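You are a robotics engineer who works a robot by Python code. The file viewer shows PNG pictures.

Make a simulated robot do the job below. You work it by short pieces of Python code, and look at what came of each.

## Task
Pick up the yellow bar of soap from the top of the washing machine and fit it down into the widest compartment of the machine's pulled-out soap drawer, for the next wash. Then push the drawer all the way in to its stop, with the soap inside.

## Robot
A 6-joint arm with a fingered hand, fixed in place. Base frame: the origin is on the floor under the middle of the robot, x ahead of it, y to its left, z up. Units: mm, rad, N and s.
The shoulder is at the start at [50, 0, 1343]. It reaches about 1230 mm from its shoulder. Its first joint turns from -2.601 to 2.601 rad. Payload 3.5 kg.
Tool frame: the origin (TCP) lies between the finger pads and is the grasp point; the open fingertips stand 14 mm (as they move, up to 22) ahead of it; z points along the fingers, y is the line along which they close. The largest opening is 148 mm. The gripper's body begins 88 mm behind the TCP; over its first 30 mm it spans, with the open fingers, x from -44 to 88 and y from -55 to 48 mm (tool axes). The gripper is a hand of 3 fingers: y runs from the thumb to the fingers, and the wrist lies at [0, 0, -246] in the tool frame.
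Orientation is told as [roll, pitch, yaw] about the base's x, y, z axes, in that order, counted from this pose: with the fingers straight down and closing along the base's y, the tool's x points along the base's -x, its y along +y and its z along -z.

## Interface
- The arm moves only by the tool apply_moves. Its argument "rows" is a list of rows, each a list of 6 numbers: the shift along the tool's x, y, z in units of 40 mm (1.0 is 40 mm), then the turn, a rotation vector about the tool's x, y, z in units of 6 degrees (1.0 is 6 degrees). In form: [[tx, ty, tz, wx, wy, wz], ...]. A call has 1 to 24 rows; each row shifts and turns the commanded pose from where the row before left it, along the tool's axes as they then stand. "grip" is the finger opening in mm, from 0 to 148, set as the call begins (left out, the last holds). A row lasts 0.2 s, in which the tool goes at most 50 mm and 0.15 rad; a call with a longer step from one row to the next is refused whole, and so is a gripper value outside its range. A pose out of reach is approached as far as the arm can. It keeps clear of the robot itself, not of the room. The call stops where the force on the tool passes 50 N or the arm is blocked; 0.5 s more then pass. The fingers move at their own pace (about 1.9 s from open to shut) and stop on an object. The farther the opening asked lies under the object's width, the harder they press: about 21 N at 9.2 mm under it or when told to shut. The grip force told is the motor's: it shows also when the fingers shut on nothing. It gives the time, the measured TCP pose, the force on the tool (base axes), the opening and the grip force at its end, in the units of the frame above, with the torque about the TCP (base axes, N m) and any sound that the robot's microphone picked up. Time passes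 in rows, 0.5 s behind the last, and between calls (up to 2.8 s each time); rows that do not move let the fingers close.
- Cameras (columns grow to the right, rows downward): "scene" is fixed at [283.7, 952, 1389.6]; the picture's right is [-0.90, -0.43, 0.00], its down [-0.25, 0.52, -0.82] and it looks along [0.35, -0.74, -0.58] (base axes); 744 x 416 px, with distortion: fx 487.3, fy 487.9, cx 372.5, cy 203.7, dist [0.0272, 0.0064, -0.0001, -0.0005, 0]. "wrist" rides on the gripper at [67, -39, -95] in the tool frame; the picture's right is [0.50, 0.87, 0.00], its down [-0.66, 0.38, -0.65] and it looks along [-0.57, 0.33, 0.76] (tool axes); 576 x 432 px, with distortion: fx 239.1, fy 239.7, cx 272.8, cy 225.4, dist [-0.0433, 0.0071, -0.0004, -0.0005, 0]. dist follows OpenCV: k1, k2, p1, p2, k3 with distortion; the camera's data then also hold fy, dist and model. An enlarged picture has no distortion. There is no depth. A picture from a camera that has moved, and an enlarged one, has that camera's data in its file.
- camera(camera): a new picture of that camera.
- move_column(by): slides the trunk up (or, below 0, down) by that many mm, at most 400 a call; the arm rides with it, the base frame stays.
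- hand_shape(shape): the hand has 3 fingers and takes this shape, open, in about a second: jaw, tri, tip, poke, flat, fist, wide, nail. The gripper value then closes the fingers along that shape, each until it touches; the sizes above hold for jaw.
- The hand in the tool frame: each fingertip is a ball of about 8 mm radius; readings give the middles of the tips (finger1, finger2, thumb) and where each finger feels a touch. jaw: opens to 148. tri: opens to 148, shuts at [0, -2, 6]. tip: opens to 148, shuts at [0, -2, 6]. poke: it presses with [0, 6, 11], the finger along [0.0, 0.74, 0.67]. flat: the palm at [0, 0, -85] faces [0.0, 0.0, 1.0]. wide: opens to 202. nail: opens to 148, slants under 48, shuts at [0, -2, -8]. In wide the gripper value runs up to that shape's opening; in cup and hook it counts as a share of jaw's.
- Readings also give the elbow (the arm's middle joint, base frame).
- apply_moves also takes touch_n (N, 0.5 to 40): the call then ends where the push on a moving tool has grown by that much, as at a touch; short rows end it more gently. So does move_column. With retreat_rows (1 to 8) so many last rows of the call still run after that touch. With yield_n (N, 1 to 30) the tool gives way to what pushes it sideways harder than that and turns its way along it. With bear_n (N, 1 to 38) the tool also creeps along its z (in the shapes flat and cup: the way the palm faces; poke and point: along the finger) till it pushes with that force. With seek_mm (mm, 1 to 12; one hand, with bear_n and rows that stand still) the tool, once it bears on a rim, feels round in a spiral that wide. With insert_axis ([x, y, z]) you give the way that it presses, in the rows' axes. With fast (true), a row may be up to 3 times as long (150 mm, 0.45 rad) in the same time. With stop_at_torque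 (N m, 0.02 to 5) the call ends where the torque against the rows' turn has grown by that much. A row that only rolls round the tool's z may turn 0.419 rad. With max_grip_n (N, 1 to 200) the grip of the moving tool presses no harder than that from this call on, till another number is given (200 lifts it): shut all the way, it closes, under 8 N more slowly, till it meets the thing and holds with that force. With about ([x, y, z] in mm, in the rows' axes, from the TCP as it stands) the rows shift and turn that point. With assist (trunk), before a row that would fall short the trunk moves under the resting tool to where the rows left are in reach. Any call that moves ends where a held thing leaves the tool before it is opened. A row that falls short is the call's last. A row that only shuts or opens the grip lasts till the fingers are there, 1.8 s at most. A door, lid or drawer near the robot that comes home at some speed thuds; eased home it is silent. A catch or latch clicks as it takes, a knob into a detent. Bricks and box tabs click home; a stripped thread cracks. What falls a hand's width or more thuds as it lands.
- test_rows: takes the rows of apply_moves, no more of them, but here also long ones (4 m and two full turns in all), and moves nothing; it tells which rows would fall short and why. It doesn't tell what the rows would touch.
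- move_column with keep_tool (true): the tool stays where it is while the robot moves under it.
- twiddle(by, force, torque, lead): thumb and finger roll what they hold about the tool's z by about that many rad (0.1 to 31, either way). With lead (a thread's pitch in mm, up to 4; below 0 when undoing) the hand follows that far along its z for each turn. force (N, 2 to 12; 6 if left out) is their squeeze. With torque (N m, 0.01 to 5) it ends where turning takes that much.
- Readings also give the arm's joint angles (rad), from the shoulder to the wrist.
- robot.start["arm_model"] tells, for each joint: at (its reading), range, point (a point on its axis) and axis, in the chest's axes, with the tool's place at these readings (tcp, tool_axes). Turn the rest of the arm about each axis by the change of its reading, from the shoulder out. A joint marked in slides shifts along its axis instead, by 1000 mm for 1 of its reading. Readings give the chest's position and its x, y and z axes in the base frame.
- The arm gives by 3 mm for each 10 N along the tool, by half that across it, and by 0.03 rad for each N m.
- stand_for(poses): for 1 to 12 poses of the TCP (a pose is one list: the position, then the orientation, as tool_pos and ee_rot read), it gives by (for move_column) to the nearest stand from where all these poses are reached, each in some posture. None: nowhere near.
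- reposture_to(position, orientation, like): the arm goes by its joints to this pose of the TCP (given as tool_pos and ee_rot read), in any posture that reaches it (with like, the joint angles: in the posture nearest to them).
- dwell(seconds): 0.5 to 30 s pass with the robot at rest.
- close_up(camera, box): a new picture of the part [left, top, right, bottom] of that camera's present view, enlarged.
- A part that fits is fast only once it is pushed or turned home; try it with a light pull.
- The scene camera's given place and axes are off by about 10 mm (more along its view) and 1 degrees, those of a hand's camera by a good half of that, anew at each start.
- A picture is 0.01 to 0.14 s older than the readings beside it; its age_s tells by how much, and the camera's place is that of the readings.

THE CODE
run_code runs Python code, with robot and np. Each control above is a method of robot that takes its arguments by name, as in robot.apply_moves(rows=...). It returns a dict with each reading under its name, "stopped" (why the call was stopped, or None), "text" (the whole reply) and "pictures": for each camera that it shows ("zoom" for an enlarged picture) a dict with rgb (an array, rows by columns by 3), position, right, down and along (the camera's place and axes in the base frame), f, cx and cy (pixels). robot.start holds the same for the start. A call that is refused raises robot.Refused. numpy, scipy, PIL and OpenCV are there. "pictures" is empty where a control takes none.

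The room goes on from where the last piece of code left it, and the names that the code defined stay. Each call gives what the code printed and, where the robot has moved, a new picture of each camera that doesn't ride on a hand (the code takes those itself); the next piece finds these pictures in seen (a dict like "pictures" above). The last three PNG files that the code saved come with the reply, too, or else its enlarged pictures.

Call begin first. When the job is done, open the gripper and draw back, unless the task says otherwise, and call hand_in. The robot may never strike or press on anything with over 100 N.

Request:
begin()

```text
The code runs in /workdir/runs/start0.
time_s: 0.0
tool_pos: [701.7, 99.2, 1097.3]
ee_rot: [-0.002, -0.003, 0.0]
force: [-0.1, 0.4, -1.1]
torque: [0.02, 0.02, -0.01]
finger_gap: 147.8
gripper_force: 0.1
shape: jaw
fingertips: [[71.6, 40.5, 6.4], [-71.0, 41.1, 6.1], [0.1, -82.2, 6.3]]
joint angles: [-0.152, 0.0, 0.096, 0.124, -0.002, -1.571, -1.419]
elbow: [602.2, 85.6, 1341.2]
trunk travel left (down, up): [-858.0, 112.0]
chest position: [0.8, -0.1, 1342.6]
chest axes: [[1.0, -0.0002, 0.0], [0.0002, 1.0, -0.0001], [0.0, 0.0001, 1.0]]
at 0 s; pictures: scene
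```

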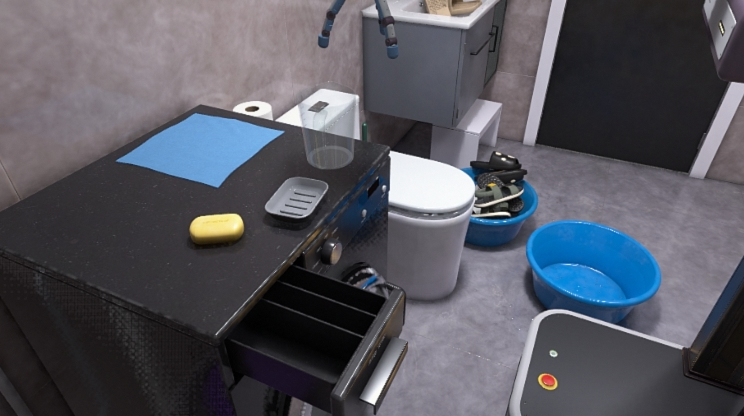

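```python
import json
print({k:v for k,v in robot.start.items() if k not in ('pictures',)})
for k,p in robot.start['pictures'].items():
    print(k,{a:b for a,b in p.items() if a!='rgb'})
from PIL import Image
w=robot.camera(camera='wrist')
print(w['text'])
pw=w['pictures']['wrist']
print({a:b for a,b in pw.items() if a!='rgb'})
Image.fromarray(pw['rgb']).resize((1152,864),Image.LANCZOS).save('w0.png')
z=robot.close_up(camera='scene',box=[170,180,430,416])
pz=z['pictures']['zoom']
print({a:b for a,b in pz.items() if a!='rgb'}, pz['rgb'].shape)
Image.fromarray(pz['rgb']).save('z0.png')
```

```text
{'stopped': None, 'text': 'time_s: 0.0\ntool_pos: [701.7, 99.2, 1097.3]\nee_rot: [-0.002, -0.003, 0.0]\nforce: [-0.1, 0.4, -1.1]\ntorque: [0.02, 0.02, -0.01]\nfinger_gap: 147.8\ngripper_force: 0.1\nshape: jaw\nfingertips: [[71.6, 40.5, 6.4], [-71.0, 41.1, 6.1], [0.1, -82.2, 6.3]]\njoint angles: [-0.152, 0.0, 0.096, 0.124, -0.002, -1.571, -1.419]\nelbow: [602.2, 85.6, 1341.2]\ntrunk travel left (down, up): [-858.0, 112.0]\nchest position: [0.8, -0.1, 1342.6]\nchest axes: [[1.0, -0.0002, 0.0], [0.0002, 1.0, -0.0001], [0.0, 0.0001, 1.0]]', 'time_s': 0.0, 'tool_pos': [701.7, 99.2, 1097.3], 'ee_rot': [-0.002, -0.003, 0.0], 'force': [-0.1, 0.4, -1.1], 'torque': [0.02, 0.02, -0.01], 'finger_gap': 147.8, 'gripper_force': 0.1, 'shape': 'jaw', 'fingertips': [[71.6, 40.5, 6.4], [-71.0, 41.1, 6.1], [0.1, -82.2, 6.3]], 'joint angles': [-0.152, 0.0, 0.096, 0.124, -0.002, -1.571, -1.419], 'elbow': [602.2, 85.6, 1341.2], 'trunk travel left (down, up)': [-858.0, 112.0], 'chest position': [0.8, -0.1, 1342.6], 'chest axes': [[1.0, -0.0002, 0.0], [0.0002, 1.0, -0.0001], [0.0, 0.0001, 1.0]], 'arm_model': {'at': [-0.15132, 0.0, 0.09617, 0.12357, -0.0014, -1.5701, -1.41913], 'range': [[-2.56563, 2.56563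], [0.0, 0.0], [0.0, 0.27925], [0.0, 0.27925], [-2.86234, 2.86234], [-2.00713, 2.00713], [-3.00197, 3.00197]], 'point': [[50.0, -0.1, -109.9], [50.0, -0.1, 0.1], [461.4, 62.7, 0.1], [603.3, 84.3, 0.1], [603.3, 84.3, 0.1], [702.1, 99.4, 0.1], [702.2, 99.3, -64.9]], 'axis': [[0.0, 0.0001, -1.0], [0.0, 0.0, 0.0], [0.9886, 0.1508, 0.0], [0.9886, 0.1508, 0.0], [0.9886, 0.1508, 0.0], [0.1508, -0.9886, 0.0013], [0.0009, -0.0012, -1.0]], 'slides': [False, False, True, True, False, False, False], 'tcp': [702.4, 99.1, -245.6], 'tool_axes': [[-1.0, 0.0003, -0.0009], [0.0003, 1.0, -0.0011], [0.0009, -0.0012, -1.0]]}}
scene {'position': array([ 283.7,  952. , 1389.6]), 'right': array([-0.9049, -0.4257,  0.    ]), 'down': array([-0.2461,  0.5231, -0.816 ]), 'along': array([ 0.3474, -0.7383, -0.5781]), 'f': 487.3, 'cx': 372.5, 'cy': 203.7, 'fy': 487.9, 'dist': array([ 0.0272,  0.0064, -0.0001, -0.0005,  0.    ]), 'model': 'radial', 'age_s': 0.105}
wrist {'position': array([ 635.7,   61.2, 1190.6]), 'right': array([-5.00e-01,  8.66e-01, -1.00e-04]), 'down': array([0.6556, 0.3787, 0.6533]), 'along': array([ 0.5658,  0.3266, -0.7571]), 'f': 239.1, 'cx': 272.8, 'cy': 225.4, 'fy': 239.7, 'dist': array([-0.0433,  0.0071, -0.0004, -0.0005,  0.    ]), 'model': 'radial', 'age_s': 0.042}
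taken
{'position': array([ 635.7,   61.2, 1190.6]), 'right': array([-5.00e-01,  8.66e-01, -1.00e-04]), 'down': array([0.6556, 0.3787, 0.6533]), 'along': array([ 0.5658,  0.3266, -0.7571]), 'f': 239.1, 'cx': 272.8, 'cy': 225.4, 'fy': 239.7, 'dist': array([-0.0433,  0.0071, -0.0004, -0.0005,  0.    ]), 'model': 'radial', 'age_s': 0.042}
{'position': array([ 283.7,  952. , 1389.6]), 'right': array([-0.9049, -0.4257,  0.    ]), 'down': array([-0.2461,  0.5231, -0.816 ]), 'along': array([ 0.3474, -0.7383, -0.5781]), 'f': 866.3, 'cx': 499.9, 'cy': 42.0, 'age_s': 0.105} (417, 744, 3)
at 0 s; pictures: w0.png, z0.png
```

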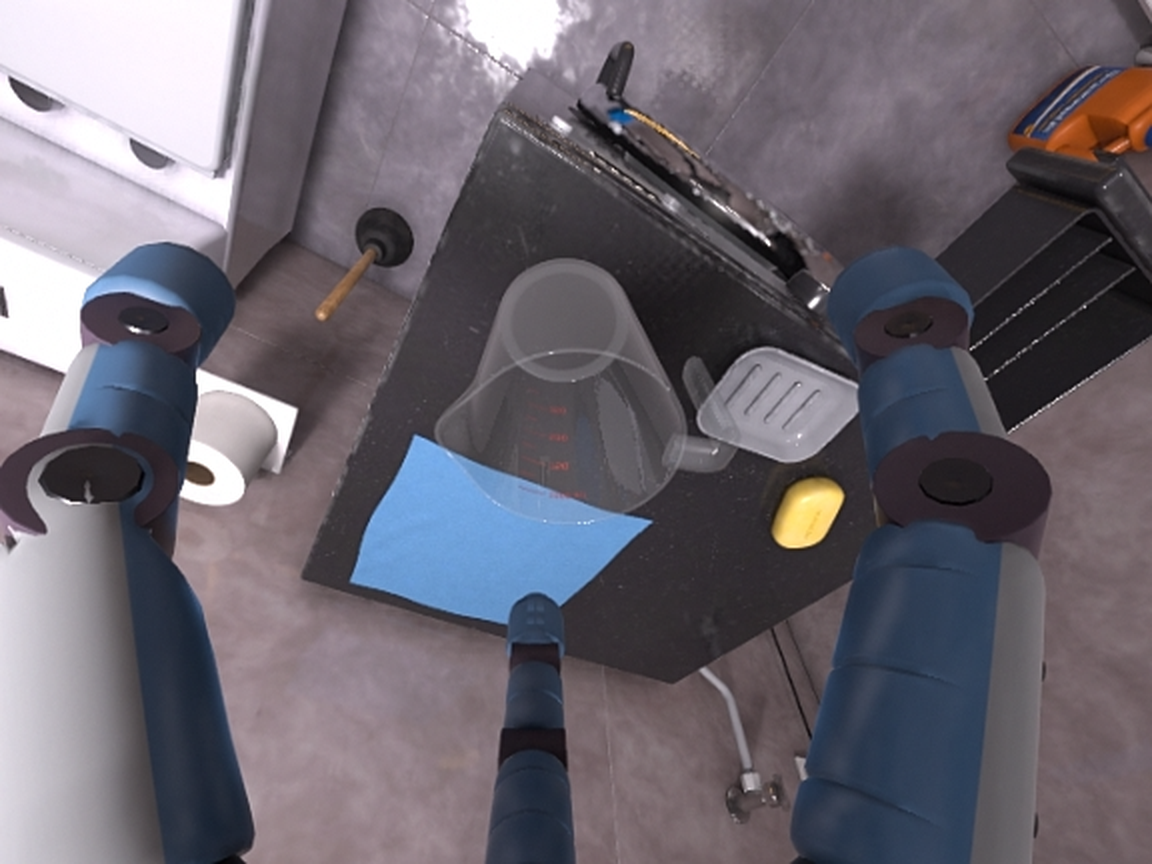

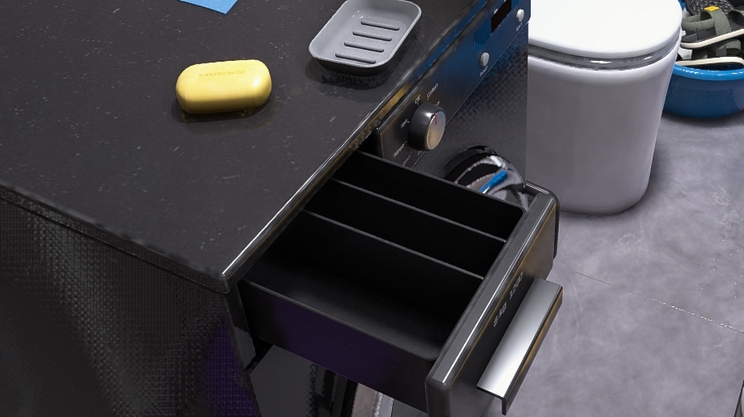

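```python
import cv2
from scipy.spatial.transform import Rotation as Rot
def K(p): return np.array([[p['f'],0,p['cx']],[0,p.get('fy',p['f']),p['cy']],[0,0,1.]])
def Rc(p):
    M=np.array([p['right'],p['down'],p['along']],float).T
    U,S,Vt=np.linalg.svd(M); return U@Vt
def ray(p,u,v):
    d=np.array(p.get('dist',np.zeros(5)),float)
    xy=cv2.undistortPoints(np.array([[[u,v]]],float),K(p),d)[0,0]
    r=Rc(p)@np.array([xy[0],xy[1],1.]); return np.array(p['position'],float), r/np.linalg.norm(r)
def proj(p,P):
    P=np.atleast_2d(np.array(P,float)); c=(P-np.array(p['position']))@Rc(p)
    d=np.array(p.get('dist',np.zeros(5)),float)
    return cv2.projectPoints(c,np.zeros(3),np.zeros(3),K(p),d)[0][:,0]
def tri(obs):
    A=np.zeros((3,3));b=np.zeros(3);rs=[]
    for p,u,v in obs:
        o,r=ray(p,u,v);M=np.eye(3)-np.outer(r,r);A+=M;b+=M@o;rs.append((o,M))
    X=np.linalg.solve(A,b); return X.round(1),[round(float(np.linalg.norm(M@(X-o))),1) for o,M in rs]
def onz(p,u,v,z):
    o,r=ray(p,u,v); return (o+r*(z-o[2])/r[2]).round(1)
ps=robot.start['pictures']['scene']
print('soap',tri([(ps,217,228),(pw,808/2,513/2)]))
print('corner front right',tri([(ps,390,147),(pw,503/2,106/2)]))
print('corner back right',tri([(ps,200,104),(pw,303/2,577/2)]))
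print('cloth',tri([(ps,218,187),(pw,652/2,521/2)]), tri([(ps,285,131),(pw,414/2,436/2)]),tri([(ps,196,113),(pw,350/2,582/2)]))
print('dish',tri([(ps,297,198),(pw,780/2,403/2)]))
print('jug',tri([(ps,329,156),(pw,565/2,320/2)]),tri([(ps,328,106),(pw,562/2,436/2)]))
for z in (850,):
    for n,u,v in [('fl corner',225,279),('drawer front l',438,382),('drawer front r',551,198),('dr wall l back',243,282),('div1 back',304,210),('div1 front',484,278),('div2 b',332,178),('div2 f',506,240),('wall r b',357,151),('wall r f',522,206)]:
        print(n,onz(pz,u,v,z))
```

```text
soap (array([810.2, 467. , 871.1]), [3.1, 3.1])
corner front right (array([667.4,  51.8, 854.9]), [3.7, 3.7])
corner back right (array([1211.9,   51.1,  854.7]), [0.5, 0.5])
cloth (array([908.9, 348.9, 857.6]), [3.2, 3.2]) (array([920.9,  92.7, 861.1]), [3.4, 3.4]) (array([1179.8,  103.3,  859.4]), [2.0, 2.0])
dish (array([730.7, 336.1, 874. ]), [1.9, 1.9])
jug (array([765. , 152.5, 859.4]), [0.2, 0.2]) (array([768.4, 150.8, 980.5]), [8.4, 8.4])
fl corner [665.6 642.2 850. ]
drawer front l [473.2 650.1 850. ]
drawer front r [469.5 453.9 850. ]
dr wall l back [651.1 638.5 850. ]
div1 back [653.2 555.8 850. ]
div1 front [483.9 555.6 850. ]
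div2 b [653.6 513.6 850. ]
div2 f [484.7 513.2 850. ]
wall r b [652.8 474.6 850. ]
wall r f [488.3 473.1 850. ]
at 0 s; pictures: none, as the robot has not moved
```

```python
R0=np.diag([-1.,1,-1])
last=dict(robot.start)
def Rof(e): return Rot.from_euler('xyz',e).as_matrix()@R0
def eul(R): return Rot.from_matrix(R@R0.T).as_euler('xyz')
def brief(r):
    print({k:r.get(k) for k in ('stopped','time_s','tool_pos','ee_rot','force','torque','finger_gap','gripper_force')})
def plan(p0,Rs,p1,R1,step=40,ang=0.12):
    p0=np.array(p0,float);p1=np.array(p1,float)
    rv=Rot.from_matrix(Rs.T@R1).as_rotvec()
    n=int(max(1,np.ceil(np.linalg.norm(p1-p0)/step),np.ceil(np.linalg.norm(rv)/ang)))
    rows=[];R=Rs.copy()
    for i in range(n):
        t=R.T@(p1-p0)/n
        rows.append([float(a) for a in list(t/40)+list(rv/n/np.radians(6))])
        R=R@Rot.from_rotvec(rv/n).as_matrix()
    return rows
def go(p=None,e=None,R=None,step=40,ang=0.12,full=False,**kw):
    global last
    p0=np.array(last['tool_pos']);Rs=Rof(last['ee_rot'])
    if p is None:p=p0
    R1=R if R is not None else (Rs if e is None else Rof(e))
    rows=plan(p0,Rs,p,R1,step,ang)
    for i in range(0,len(rows),24):
        last=robot.apply_moves(rows=rows[i:i+24],**kw)
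        if last['stopped']:break
    if full: print(last['text'])
    else: brief(last)
    return last
def wpic(name=None,s=2):
    p=robot.camera(camera='wrist')['pictures']['wrist']
    if name: Image.fromarray(p['rgb']).resize((576*s,432*s),Image.LANCZOS).save(name)
    return p
def zoom(cam,box,name=None,gamma=1):
    p=robot.close_up(camera=cam,box=box)['pictures']['zoom']
    if name:
        im=(255*(p['rgb']/255.)**gamma).astype(np.uint8)
        Image.fromarray(im).save(name)
    return p
go([700,99,1150],[0,0,0],full=True)
go([620,480,1120],[0,0,0],full=True)
p1=wpic('w1.png')
```

```text
time_s: 0.3
tool_pos: [701.7, 99.1, 1097.3]
ee_rot: [-0.002, -0.003, 0.0]
force: [-0.3, -0.4, 0.1]
torque: [0.03, 0.0, 0.03]
finger_gap: 147.8
gripper_force: 0.1
shape: jaw
fingertips: [[71.6, 40.5, 6.4], [-71.0, 41.1, 6.1], [0.1, -82.2, 6.3]]
joint angles: [-0.152, 0.0, 0.096, 0.124, -0.002, -1.571, -1.419]
elbow: [602.2, 85.6, 1341.2]
out of reach, approached as far as the arm can: row 1 (row 1: the arm can't take that pose from this posture; short by 27.0 mm and 0.0 rad)
joints allow a turn about the tool's z of: [4.363, -1.571]
trunk travel left (down, up): [-858.0, 112.0]
chest position: [0.8, -0.1, 1342.6]
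chest axes: [[1.0, 0.0, 0.0], [0.0, 1.0, -0.0001], [0.0, 0.0001, 1.0]]
time_s: 1.3
tool_pos: [691.2, 148.8, 1098.0]
ee_rot: [-0.002, -0.003, 0.0]
force: [0.0, 0.5, 0.2]
torque: [0.01, 0.01, -0.01]
finger_gap: 147.8
gripper_force: 0.1
shape: jaw
fingertips: [[71.6, 40.5, 6.4], [-71.0, 41.1, 6.1], [0.1, -82.2, 6.3]]
joint angles: [-0.229, 0.0, 0.096, 0.122, -0.002, -1.571, -1.342]
elbow: [593.3, 126.2, 1342.7]
out of reach, approached as far as the arm can: row 2 (row 2: the arm can't take that pose from this posture; short by 30.0 mm and 0.0 rad)
joints allow a turn about the tool's z of: [4.363, -1.571]
trunk travel left (down, up): [-858.0, 112.0]
chest position: [0.7, 0.1, 1342.6]
chest axes: [[1.0, 0.0, 0.0001], [0.0, 1.0, -0.0003], [-0.0001, 0.0003, 1.0]]
at 1 s; pictures: scene, w1.png
```

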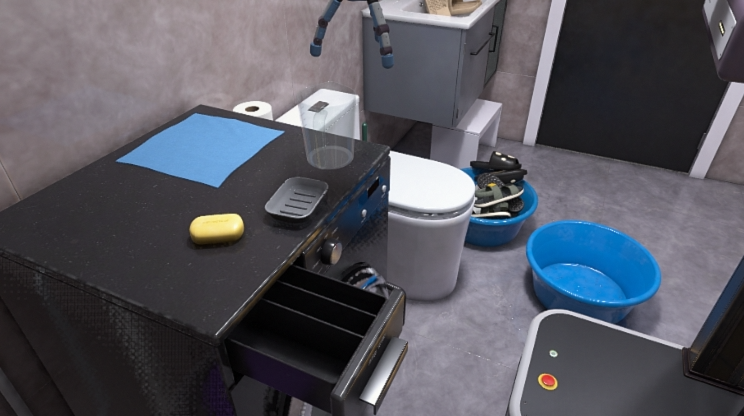

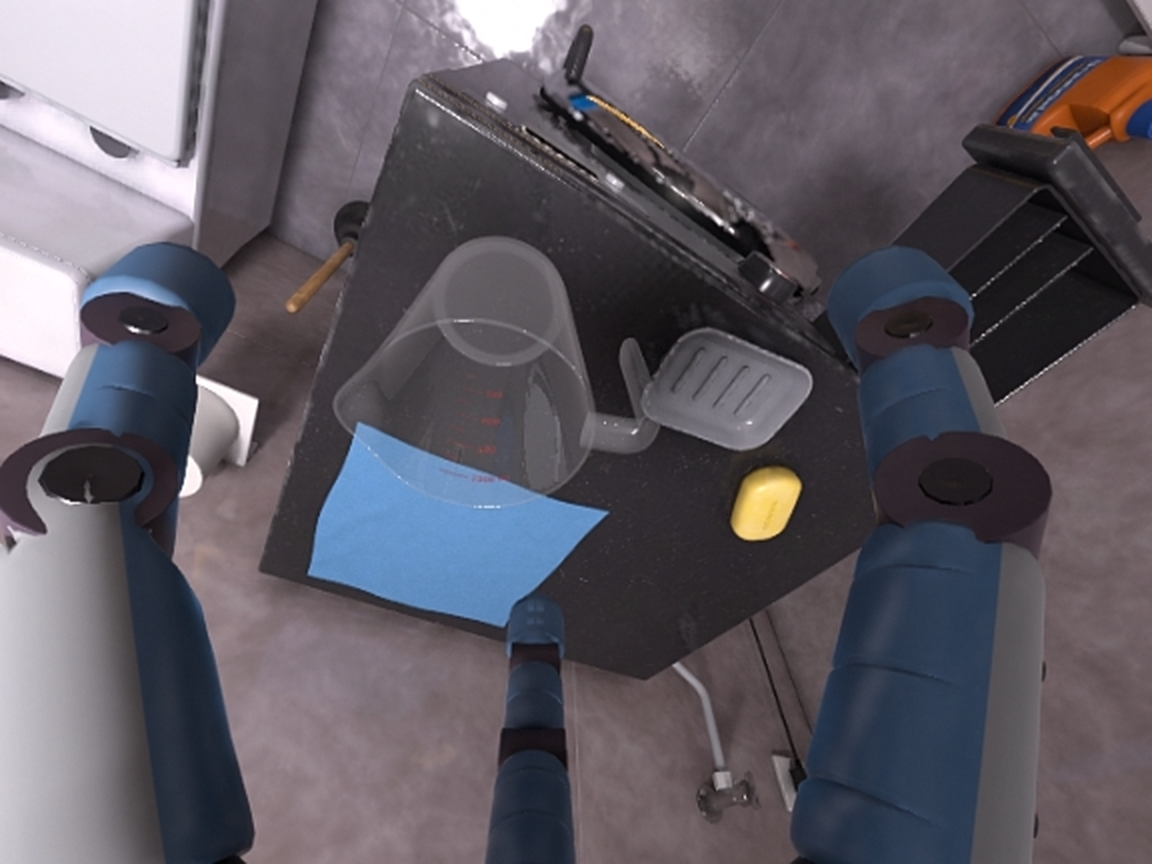

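```python
def col(by,**kw):
    global last
    last=robot.move_column(by=float(by),**kw); brief(last); return last
col(30)
z=last['tool_pos'][2]
go([600,470,z],[0,0,0],full=True)
p2=wpic('w2.png')
```

```text
{'stopped': None, 'time_s': 2.3, 'tool_pos': [690.3, 149.2, 1126.5], 'ee_rot': [-0.002, -0.003, 0.0], 'force': [0.1, 0.3, 0.5], 'torque': [0.01, 0.05, 0.0], 'finger_gap': 147.8, 'gripper_force': 0.2}
time_s: 3.6
tool_pos: [656.4, 277.7, 1127.4]
ee_rot: [-0.004, -0.003, -0.002]
force: [-0.3, -0.1, 0.7]
torque: [-0.02, 0.04, 0.01]
finger_gap: 147.8
gripper_force: 0.1
shape: jaw
fingertips: [[71.6, 40.5, 6.4], [-71.0, 41.1, 6.1], [0.1, -82.2, 6.3]]
joint angles: [-0.431, 0.0, 0.099, 0.126, -0.003, -1.571, -1.138]
elbow: [565.0, 236.8, 1374.5]
out of reach, approached as far as the arm can: row 4 (row 4: the arm can't take that pose from this posture; short by 13.0 mm and 0.0 rad)
joints allow a turn about the tool's z of: [4.014, -1.745]
trunk travel left (down, up): [-888.0, 82.0]
chest position: [0.7, -0.1, 1372.5]
chest axes: [[1.0, 0.0, 0.0], [0.0, 1.0, 0.0001], [0.0, -0.0001, 1.0]]
at 4 s; pictures: scene, w2.png
```

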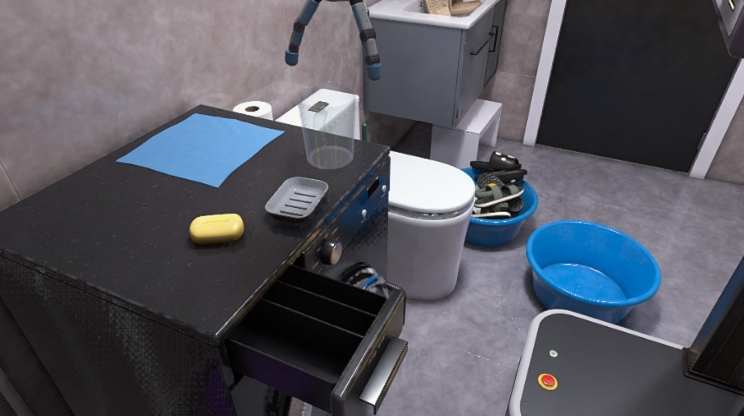

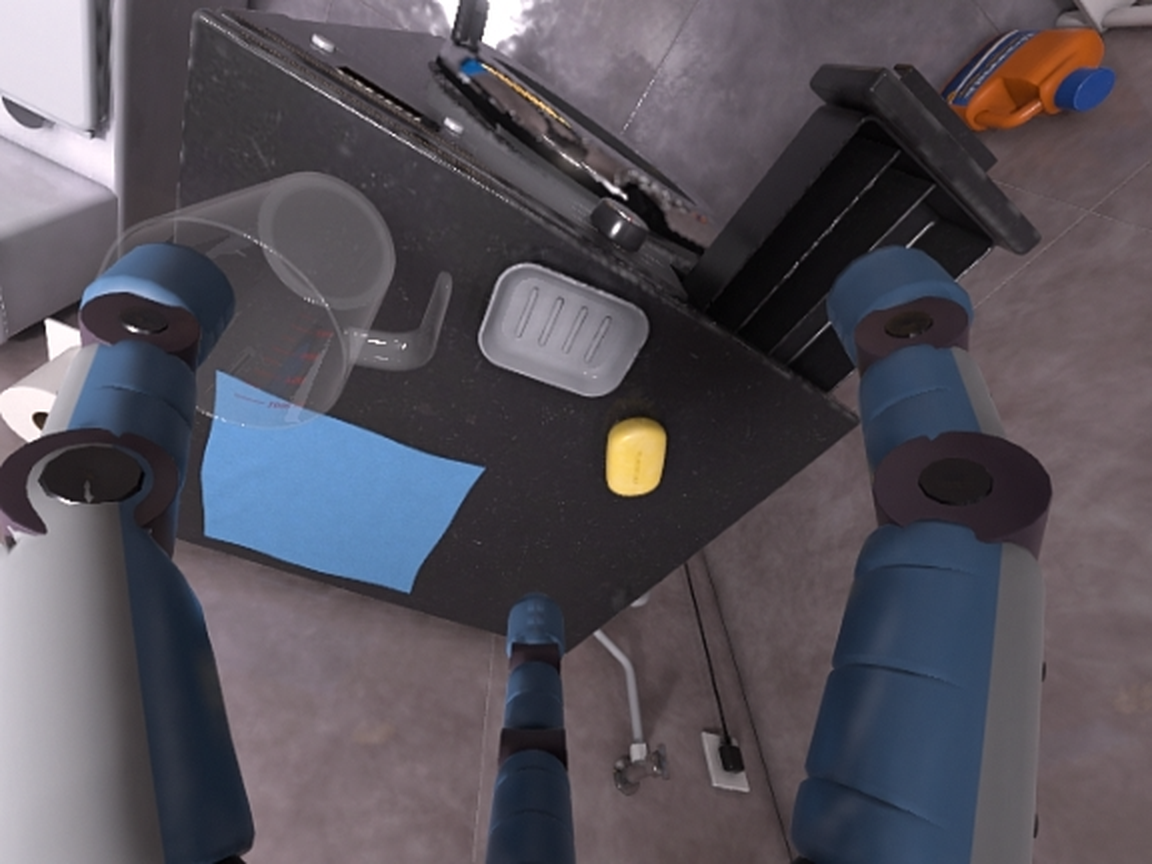

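```python
def tr(rows):
    r=robot.test_rows(rows=rows); print(rows[:1],len(rows),'->',r['text'])
tr([[0,0,0,0,0,0]])
tr([[0,1,0,0,0,0]]*6)
tr([[1,0,0,0,0,0]]*3)
tr([[-1,0,0,0,0,0]]*6)
for dz in (0.025,0.05,0.1,0.2,0.5,-0.025,-0.05,-0.1,-0.2,-0.5):
    tr([[0,0,dz,0,0,0]])
```

```text
[[0, 0, 0, 0, 0, 0]] 1 -> every row is in reach
fingertips at the last pose, as now bent (base frame): [[583.0, 319.0, 1118.0], [725.0, 319.0, 1118.0], [654.0, 196.0, 1118.0]]
[[0, 1, 0, 0, 0, 0]] 6 -> would fall short: row 5 (row 5: the arm can't take that pose from this posture; short by 43.0 mm and 0.0 rad; no clear posture reaches the last pose from here; with assist the robot looks for a place from which the rows are in reach)
fingertips at the last pose, as now bent (base frame): [[583.0, 559.0, 1118.0], [725.0, 559.0, 1118.0], [654.0, 436.0, 1118.0]]
[[1, 0, 0, 0, 0, 0]] 3 -> every row is in reach
fingertips at the last pose, as now bent (base frame): [[463.0, 319.0, 1118.0], [605.0, 319.0, 1118.0], [534.0, 196.0, 1118.0]]
[[-1, 0, 0, 0, 0, 0]] 6 -> would fall short: row 5 (row 5: the arm can't take that pose from this posture; short by 40.0 mm and 0.0 rad; no clear posture reaches the last pose from here; with assist the robot looks for a place from which the rows are in reach)
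fingertips at the last pose, as now bent (base frame): [[823.0, 319.0, 1118.0], [965.0, 319.0, 1118.0], [894.0, 196.0, 1118.0]]
[[0, 0, 0.025, 0, 0, 0]] 1 -> every row is in reach
fingertips at the last pose, as now bent (base frame): [[583.0, 319.0, 1117.0], [725.0, 319.0, 1117.0], [654.0, 196.0, 1117.0]]
[[0, 0, 0.05, 0, 0, 0]] 1 -> every row is in reach
fingertips at the last pose, as now bent (base frame): [[583.0, 319.0, 1116.0], [725.0, 319.0, 1116.0], [654.0, 196.0, 1116.0]]
[[0, 0, 0.1, 0, 0, 0]] 1 -> would fall short: row 1 (row 1: the arm can't take that pose from this posture; short by 5.0 mm and 0.0 rad; no clear posture reaches the last pose from here; with assist the robot looks for a place from which the rows are in reach)
fingertips at the last pose, as now bent (base frame): [[583.0, 319.0, 1114.0], [725.0, 319.0, 1114.0], [654.0, 196.0, 1114.0]]
[[0, 0, 0.2, 0, 0, 0]] 1 -> would fall short: row 1 (row 1: the arm can't take that pose from this posture; short by 9.0 mm and 0.0 rad; no clear posture reaches the last pose from here; with assist the robot looks for a place from which the rows are in reach)
fingertips at the last pose, as now bent (base frame): [[583.0, 319.0, 1110.0], [725.0, 319.0, 1110.0], [654.0, 196.0, 1110.0]]
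[[0, 0, 0.5, 0, 0, 0]] 1 -> would fall short: row 1 (row 1: the arm can't take that pose from this posture; short by 20.0 mm and 0.0 rad; no clear posture reaches the last pose from here; with assist the robot looks for a place from which the rows are in reach)
fingertips at the last pose, as now bent (base frame): [[583.0, 319.0, 1098.0], [725.0, 319.0, 1098.0], [654.0, 196.0, 1098.0]]
[[0, 0, -0.025, 0, 0, 0]] 1 -> every row is in reach
fingertips at the last pose, as now bent (base frame): [[583.0, 319.0, 1119.0], [725.0, 319.0, 1119.0], [654.0, 196.0, 1119.0]]
[[0, 0, -0.05, 0, 0, 0]] 1 -> every row is in reach
fingertips at the last pose, as now bent (base frame): [[583.0, 319.0, 1120.0], [725.0, 319.0, 1120.0], [654.0, 196.0, 1120.0]]
[[0, 0, -0.1, 0, 0, 0]] 1 -> would fall short: row 1 (row 1: the arm can't take that pose from this posture; short by 3.0 mm and 0.0 rad; another posture of the arm reaches the last pose; with assist the robot looks for a place from which the rows are in reach)
fingertips at the last pose, as now bent (base frame): [[583.0, 319.0, 1122.0], [725.0, 319.0, 1122.0], [654.0, 196.0, 1122.0]]
[[0, 0, -0.2, 0, 0, 0]] 1 -> would fall short: row 1 (row 1: the arm can't take that pose from this posture; short by 8.0 mm and 0.0 rad; no clear posture reaches the last pose from here; with assist the robot looks for a place from which the rows are in reach)
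fingertips at the last pose, as now bent (base frame): [[583.0, 319.0, 1126.0], [725.0, 319.0, 1126.0], [654.0, 196.0, 1126.0]]
[[0, 0, -0.5, 0, 0, 0]] 1 -> would fall short: row 1 (row 1: the arm can't take that pose from this posture; short by 20.0 mm and 0.0 rad; no clear posture reaches the last pose from here; with assist the robot looks for a place from which the rows are in reach)
fingertips at the last pose, as now bent (base frame): [[583.0, 319.0, 1138.0], [725.0, 319.0, 1138.0], [654.0, 196.0, 1138.0]]
at 4 s; pictures: scene
```

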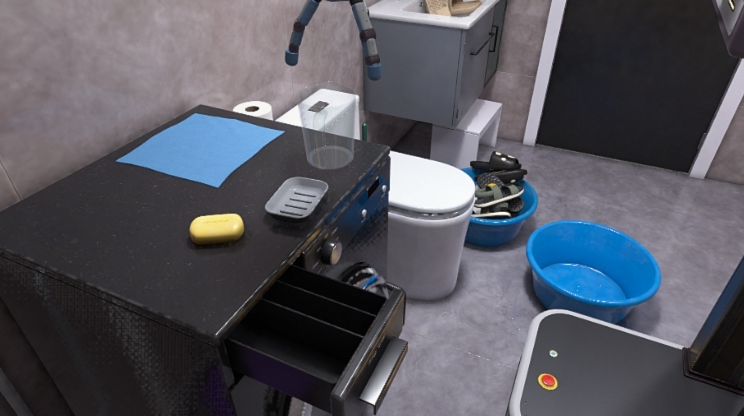

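```python
def tr(rows):
    r=robot.test_rows(rows=rows); print(rows[:1],len(rows),'->',r['text'].split('\n')[0][:150], r['text'].split('\n')[-1][-75:])
tr([[0,0.5,0,0,0,0]]*12)
tr([[0,0.25,0,0,0,0]]*24)
tr([[0,6,0,0,0,0]])
for dz in (0.01,-0.01,0.02,-0.02):
    tr([[0,1,dz,0,0,0]]*6)
    tr([[-1,0,dz,0,0,0]]*6)
tr([[0,-1,0,0,0,0]]*12)
tr([[0,0,0,0,0,1]]*12)
tr([[0,0,0,0,0,-1]]*12)
print(robot.stand_for(poses=[[600,470,1127,0,0,0]])['text'])
print(robot.stand_for(poses=[[810,467,880,0,0,0]])['text'])
print(robot.stand_for(poses=[[560,600,850,0,0,0]])['text'])
```

```text
[[0, 0.5, 0, 0, 0, 0]] 12 -> would fall short: row 5 (row 5: the arm can't take that pose from this posture; short by 22.0 mm and 0.0 rad; no clear posture reaches the last pose f ): [[583.0, 559.0, 1118.0], [725.0, 559.0, 1118.0], [654.0, 436.0, 1118.0]]
[[0, 0.25, 0, 0, 0, 0]] 24 -> would fall short: row 5 (row 5: the arm can't take that pose from this posture; short by 12.0 mm and 0.0 rad; no clear posture reaches the last pose f ): [[583.0, 559.0, 1118.0], [725.0, 559.0, 1118.0], [654.0, 436.0, 1118.0]]
[[0, 6, 0, 0, 0, 0]] 1 -> would fall short: row 1 (row 1: the arm can't take that pose from this posture; short by 51.0 mm and 0.0 rad; no clear posture reaches the last pose f ): [[583.0, 559.0, 1118.0], [725.0, 559.0, 1118.0], [654.0, 436.0, 1118.0]]
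[[0, 1, 0.01, 0, 0, 0]] 6 -> would fall short: row 3, 5 (row 3: the arm can't take that pose from this posture; short by 20.0 mm and 0.0 rad; no clear posture reaches the last pos ): [[583.0, 559.0, 1116.0], [725.0, 559.0, 1116.0], [654.0, 436.0, 1116.0]]
[[-1, 0, 0.01, 0, 0, 0]] 6 -> would fall short: row 3, 5 (row 3: the arm can't take that pose from this posture; short by 21.0 mm and 0.0 rad; no clear posture reaches the last pos ): [[823.0, 319.0, 1116.0], [965.0, 319.0, 1116.0], [894.0, 196.0, 1116.0]]
[[0, 1, -0.01, 0, 0, 0]] 6 -> every row is in reach ): [[583.0, 559.0, 1121.0], [725.0, 559.0, 1121.0], [654.0, 436.0, 1121.0]]
[[-1, 0, -0.01, 0, 0, 0]] 6 -> every row is in reach ): [[823.0, 319.0, 1121.0], [965.0, 319.0, 1120.0], [894.0, 196.0, 1121.0]]
[[0, 1, 0.02, 0, 0, 0]] 6 -> would fall short: row 3, 5 (row 3: the arm can't take that pose from this posture; short by 39.0 mm and 0.0 rad; no clear posture reaches the last pos ): [[583.0, 559.0, 1113.0], [725.0, 559.0, 1113.0], [654.0, 436.0, 1113.0]]
[[-1, 0, 0.02, 0, 0, 0]] 6 -> would fall short: row 3, 5 (row 3: the arm can't take that pose from this posture; short by 41.0 mm and 0.0 rad; no clear posture reaches the last pos ): [[823.0, 319.0, 1113.0], [965.0, 319.0, 1113.0], [894.0, 196.0, 1113.0]]
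[[0, 1, -0.02, 0, 0, 0]] 6 -> every row is in reach ): [[583.0, 559.0, 1123.0], [725.0, 559.0, 1123.0], [654.0, 436.0, 1123.0]]
[[-1, 0, -0.02, 0, 0, 0]] 6 -> every row is in reach ): [[823.0, 319.0, 1123.0], [965.0, 319.0, 1123.0], [894.0, 196.0, 1123.0]]
[[0, -1, 0, 0, 0, 0]] 12 -> would fall short: row 5 (row 5: the arm can't take that pose from this posture; short by 28.0 mm and 0.0 rad; no clear posture reaches the last pose f [[583.0, -161.0, 1118.0], [725.0, -161.0, 1118.0], [654.0, -284.0, 1118.0]]
[[0, 0, 0, 0, 0, 1]] 12 -> would fall short: row 5 (row 5: the arm can't take that pose from this posture; short by 3.0 mm and 0.052 rad; no clear posture reaches the last pose  ): [[671.0, 358.0, 1118.0], [715.0, 223.0, 1118.0], [576.0, 253.0, 1118.0]]
[[0, 0, 0, 0, 0, -1]] 12 -> would fall short: row 5 (row 5: the arm can't take that pose from this posture; short by 3.0 mm and 0.052 rad; no clear posture reaches the last pose  ): [[593.0, 223.0, 1118.0], [637.0, 358.0, 1118.0], [732.0, 253.0, 1118.0]]
by: 0.0
by: None
by: None
at 4 s; pictures: scene
```

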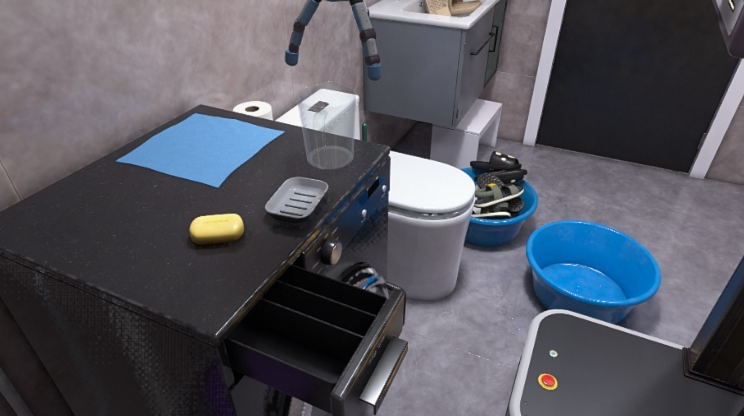

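```python
def short(r): return [l for l in r['text'].split('\n') if 'out of reach' in l or 'sound' in l or 'touch' in l or 'stopp' in l]
def lev(xy=None,yaw=None,step=40,ang=0.12,n=3,quiet=False,**kw):
    """level move with tool straight down; closed loop, few rows per call"""
    global last
    if xy is None: xy=last['tool_pos'][:2]
    if yaw is None: yaw=last['ee_rot'][2]
    for it in range(40):
        p0=np.array(last['tool_pos']);Rs=Rof(last['ee_rot'])
        rows=plan(p0,Rs,[xy[0],xy[1],p0[2]],Rof([0,0,yaw]),step,ang)
        last=robot.apply_moves(rows=rows[:n],**kw)
        s=short(last)
        if s: print(s)
        if last['stopped']:break
        if len(rows)<=n and not any('out of reach' in l for l in s):break
    if not quiet: brief(last)
    return last
lev([600,470],0)
print(last['text'])
p3=wpic('w3.png')
```

```text
{'stopped': None, 'time_s': 6.3, 'tool_pos': [595.0, 471.5, 1126.4], 'ee_rot': [0.001, -0.001, 0.0], 'force': [0.0, 0.3, -0.1], 'torque': [0.01, 0.0, 0.0], 'finger_gap': 147.8, 'gripper_force': 0.0}
time_s: 6.3
tool_pos: [595.0, 471.5, 1126.4]
ee_rot: [0.001, -0.001, 0.0]
force: [0.0, 0.3, -0.1]
torque: [0.01, 0.0, 0.0]
finger_gap: 147.8
gripper_force: 0.0
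shape: jaw
fingertips: [[71.6, 40.5, 6.4], [-71.0, 41.1, 6.1], [0.1, -82.2, 6.3]]
joint angles: [-0.712, 0.0, 0.127, 0.152, 0.0, -1.571, -0.857]
elbow: [518.9, 404.3, 1372.1]
joints allow a turn about the tool's z of: [0.0, 0.0]
trunk travel left (down, up): [-888.0, 82.0]
chest position: [0.6, 0.4, 1372.5]
chest axes: [[1.0, 0.0, 0.0001], [0.0, 1.0, -0.0003], [-0.0001, 0.0003, 1.0]]
at 6 s; pictures: scene, w3.png
```

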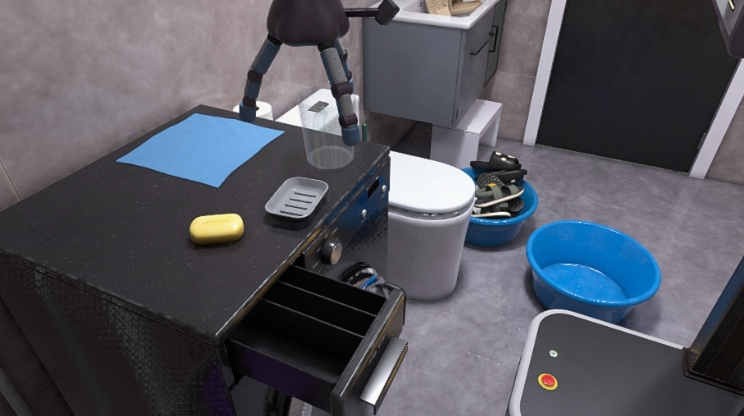

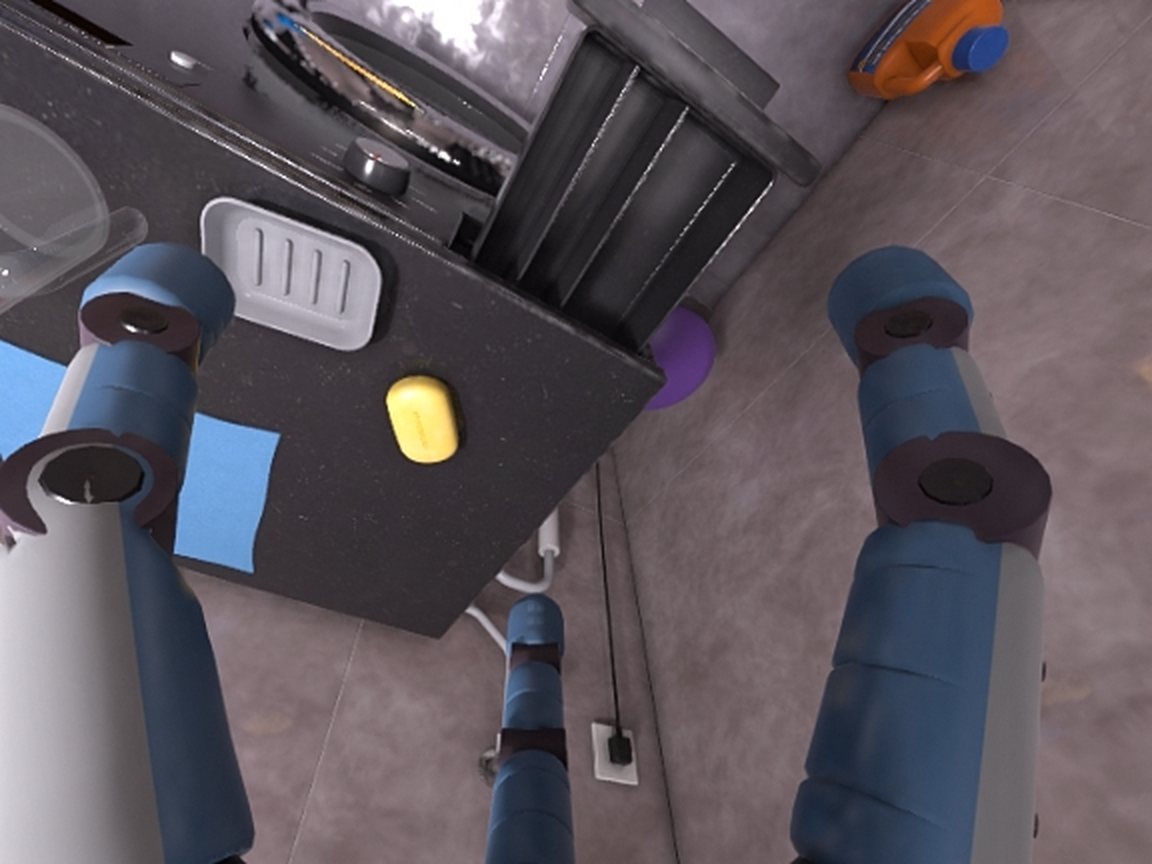

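```python
last=robot.dwell(seconds=1);brief(last)
p3=wpic()
z3d=zoom('wrist',[200,0,440,200],'z3d.png',0.6)
z3s=zoom('wrist',[160,170,264,248],'z3s.png')
zss=zoom('scene',[160,195,284,265],'zss.png')
for p in (z3d,z3s,zss): print({a:b for a,b in p.items() if a!='rgb'},p['rgb'].shape)
```

```text
{'stopped': None, 'time_s': 7.3, 'tool_pos': [595.0, 471.3, 1126.5], 'ee_rot': [0.003, -0.001, 0.001], 'force': [-0.2, 0.9, -0.7], 'torque': [-0.01, 0.01, 0.0], 'finger_gap': 147.8, 'gripper_force': 0.1}
{'position': array([ 528.5,  433.8, 1219.6]), 'right': array([-0.4974,  0.8676,  0.0026]), 'down': array([0.6571, 0.3747, 0.6541]), 'along': array([ 0.5665,  0.327 , -0.7564]), 'f': 493.2, 'cx': 184.1, 'cy': 487.4, 'age_s': 0.025} (435, 576, 3)
{'position': array([ 528.5,  433.8, 1219.6]), 'right': array([-0.4974,  0.8676,  0.0026]), 'down': array([0.6571, 0.3747, 0.6541]), 'along': array([ 0.5665,  0.327 , -0.7564]), 'f': 1310.1, 'cx': 624.4, 'cy': 307.9, 'age_s': 0.025} (435, 576, 3)
{'position': array([ 283.7,  952. , 1389.6]), 'right': array([-0.9049, -0.4257,  0.    ]), 'down': array([-0.2461,  0.5231, -0.816 ]), 'along': array([ 0.3474, -0.7383, -0.5781]), 'f': 2911.0, 'cx': 1266.9, 'cy': 51.8, 'age_s': 0.121} (417, 744, 3)
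at 7 s; pictures: scene, z3d.png, z3s.png, zss.png
```

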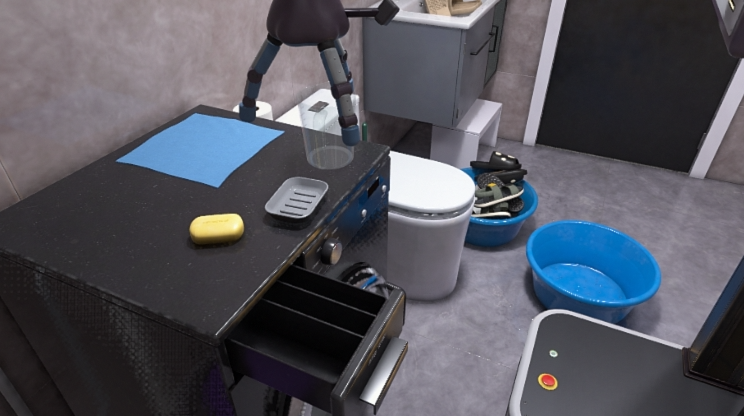

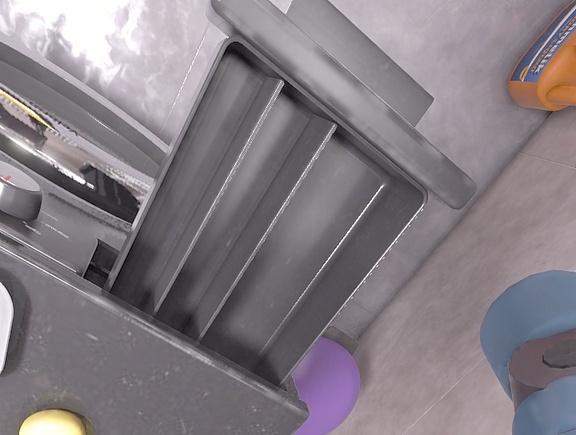

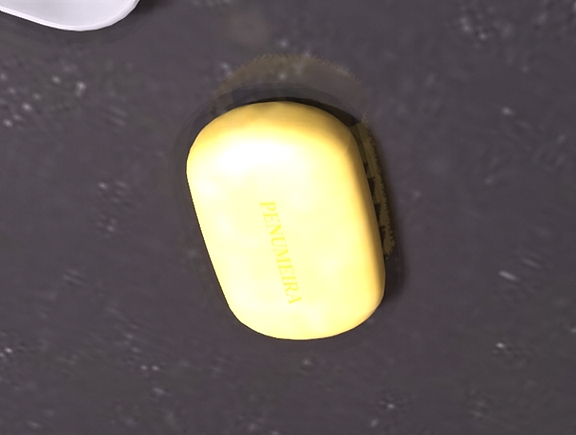

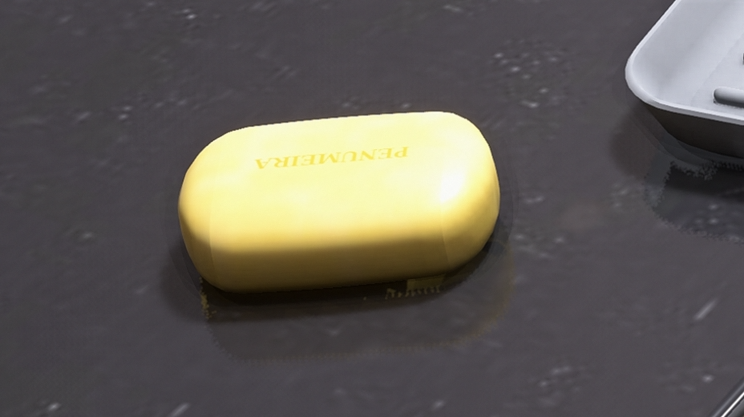

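```python
print('div1 front',tri([(z3d,336,124),(pz,484,278)]))
print('div2 front',tri([(z3d,283,81),(pz,506,240)]))
print('corner fl',tri([(z3d,308,412),(pz,225,279)]))
print('P',tri([(z3s,267,204),(zss,405,152)]),'A',tri([(z3s,294,303),(zss,257,164)]))
print('corner fr',tri([(pw,503/2,106/2),(p1,414/2,80/2),(p2,197/2,12/2)]))
print('cloth',tri([(pw,652/2,521/2),(p1,609/2,512/2),(p2,487/2,467/2),(p3,280/2,433/2)]))
print('corner bl',tri([(pw,673/2,684/2),(p1,645/2,680/2),(p3,440/2,638/2)]))
print('corner fl',tri([(p2,859/2,421/2),(p3,666/2,379/2)]))
lev([560,600],0)
col(-110)
last=robot.dwell(seconds=1);brief(last)
p4=wpic('w4.png')
```

```text
div1 front (array([500.6, 534.6, 818.8]), [5.5, 5.5])
div2 front (array([500.6, 491. , 820. ]), [5.3, 5.3])
corner fl (array([671. , 642.1, 850.1]), [4.6, 4.6])
P (array([791.2, 458.1, 887.4]), [3.4, 3.4]) A (array([825.9, 479.9, 887. ]), [3.3, 3.3])
corner fr (array([673. ,  52.7, 854.4]), [2.0, 1.6, 0.9])
cloth (array([913.7, 352.7, 854.8]), [1.2, 1.3, 1.4, 1.6])
corner bl (array([1223. ,  642.4,  850.6]), [1.6, 1.2, 1.3])
corner fl (array([678.9, 648.9, 845.1]), [0.4, 0.4])
["out of reach, approached as far as the arm can: row 1 (row 1: the arm can't take that pose from this posture; short by 23.0 mm and 0.0 rad)"]
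{'stopped': None, 'time_s': 9.9, 'tool_pos': [558.2, 599.2, 1125.5], 'ee_rot': [-0.004, 0.0, 0.0], 'force': [0.6, 0.7, -0.2], 'torque': [-0.02, 0.02, -0.02], 'finger_gap': 147.8, 'gripper_force': 0.1}
{'stopped': None, 'time_s': 11.7, 'tool_pos': [559.3, 600.6, 1018.6], 'ee_rot': [-0.003, 0.0, 0.0], 'force': [-0.4, -0.1, 0.3], 'torque': [-0.02, -0.03, -0.04], 'finger_gap': 147.8, 'gripper_force': 0.0}
{'stopped': None, 'time_s': 12.7, 'tool_pos': [559.7, 600.1, 1018.6], 'ee_rot': [-0.003, 0.0, 0.0], 'force': [0.1, 0.0, 0.5], 'torque': [0.01, 0.01, 0.01], 'finger_gap': 147.8, 'gripper_force': 0.1}
at 13 s; pictures: scene, w4.png
```

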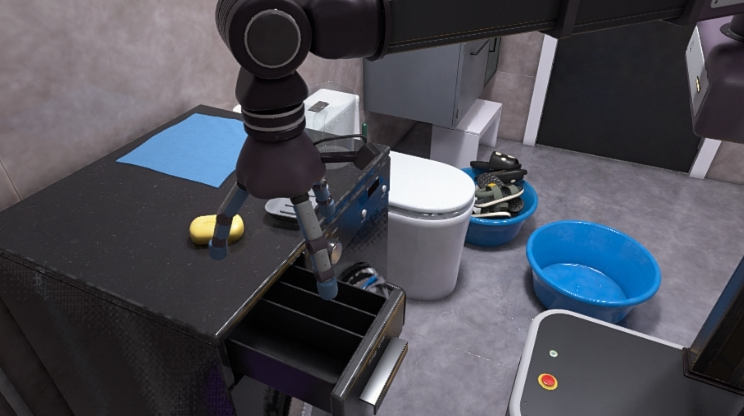

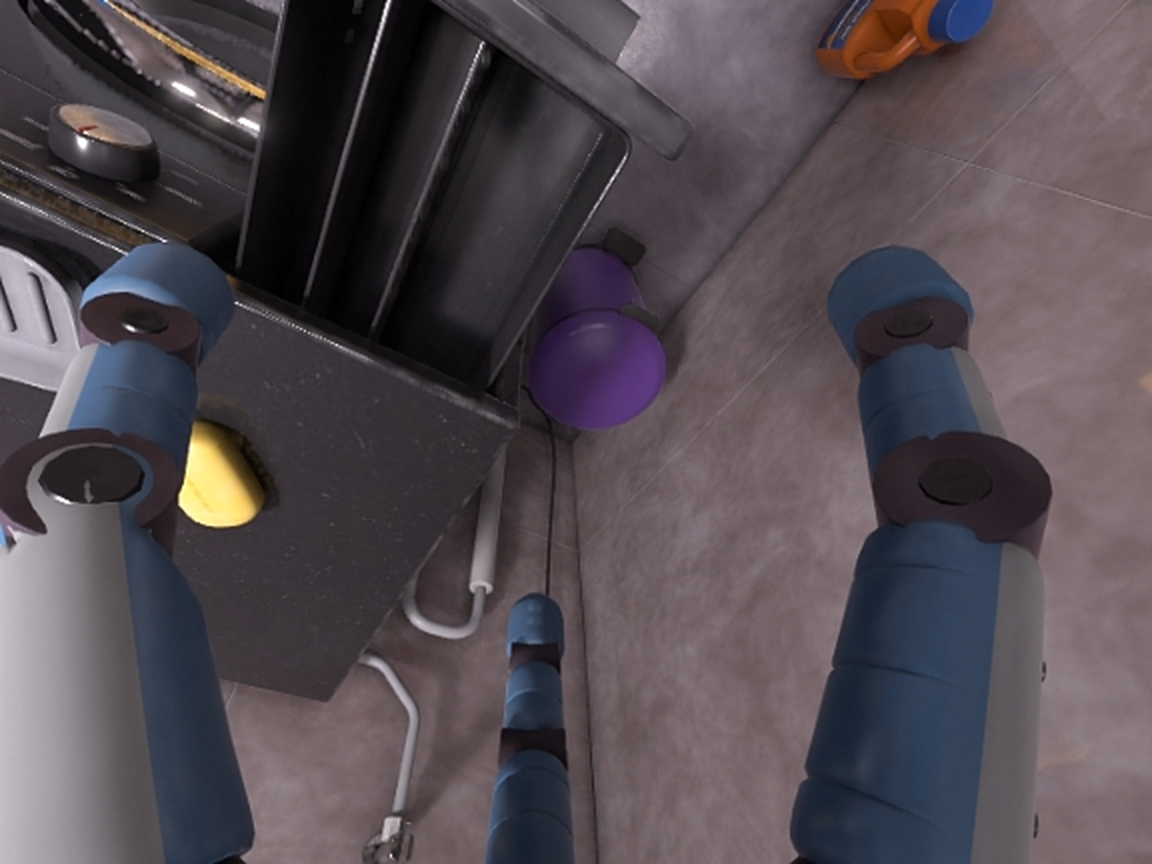

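```python
views=[]
def settle():
    global last
    last=robot.dwell(seconds=0.7)
def snap(name=None):
    settle(); p=wpic(name); p['tp']=np.array(last['tool_pos']);p['er']=np.array(last['ee_rot']); views.append(p); print(len(views)-1,p['tp'],p['er']); return p
snap()
lev([540,580],-0.52,quiet=True); snap('v1.png')
lev([570,600],-1.3,quiet=True); snap()
lev([580,620],-2.09,quiet=True); snap('v3.png')
lev([620,580],-2.9,quiet=True); snap('v4.png')
print(last['text'])
```

```text
0 [ 559.7  600.1 1018.6] [-0.003  0.     0.   ]
1 [ 540.6  579.8 1017.8] [-0.002 -0.002 -0.52 ]
2 [ 569.2  599.4 1017. ] [ 0.006 -0.003 -1.3  ]
3 [ 578.6  619.  1017.5] [-0.003 -0.005 -2.085]
4 [ 620.   579.7 1017.6] [-1.000e-03 -1.000e-03 -2.904e+00]
time_s: 28.1
tool_pos: [620.0, 579.7, 1017.6]
ee_rot: [-0.001, -0.001, -2.904]
force: [-0.5, 0.0, -0.1]
mean force: [-0.03, 0.22, 0.2]
torque: [-0.03, -0.01, 0.01]
finger_gap: 147.8
gripper_force: 0.1
shape: jaw
fingertips: [[71.6, 40.5, 6.4], [-71.0, 41.1, 6.1], [0.1, -82.2, 6.3]]
joint angles: [-0.794, 0.0, 0.176, 0.197, 0.0, -1.573, 2.128]
elbow: [549.7, 509.1, 1261.8]
trunk travel left (down, up): [-778.0, 192.0]
chest position: [-0.5, 0.5, 1263.6]
chest axes: [[1.0, 0.0, 0.0], [0.0, 1.0, -0.0002], [0.0, 0.0002, 1.0]]
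at 28 s; pictures: scene, v1.png, v3.png, v4.png
```

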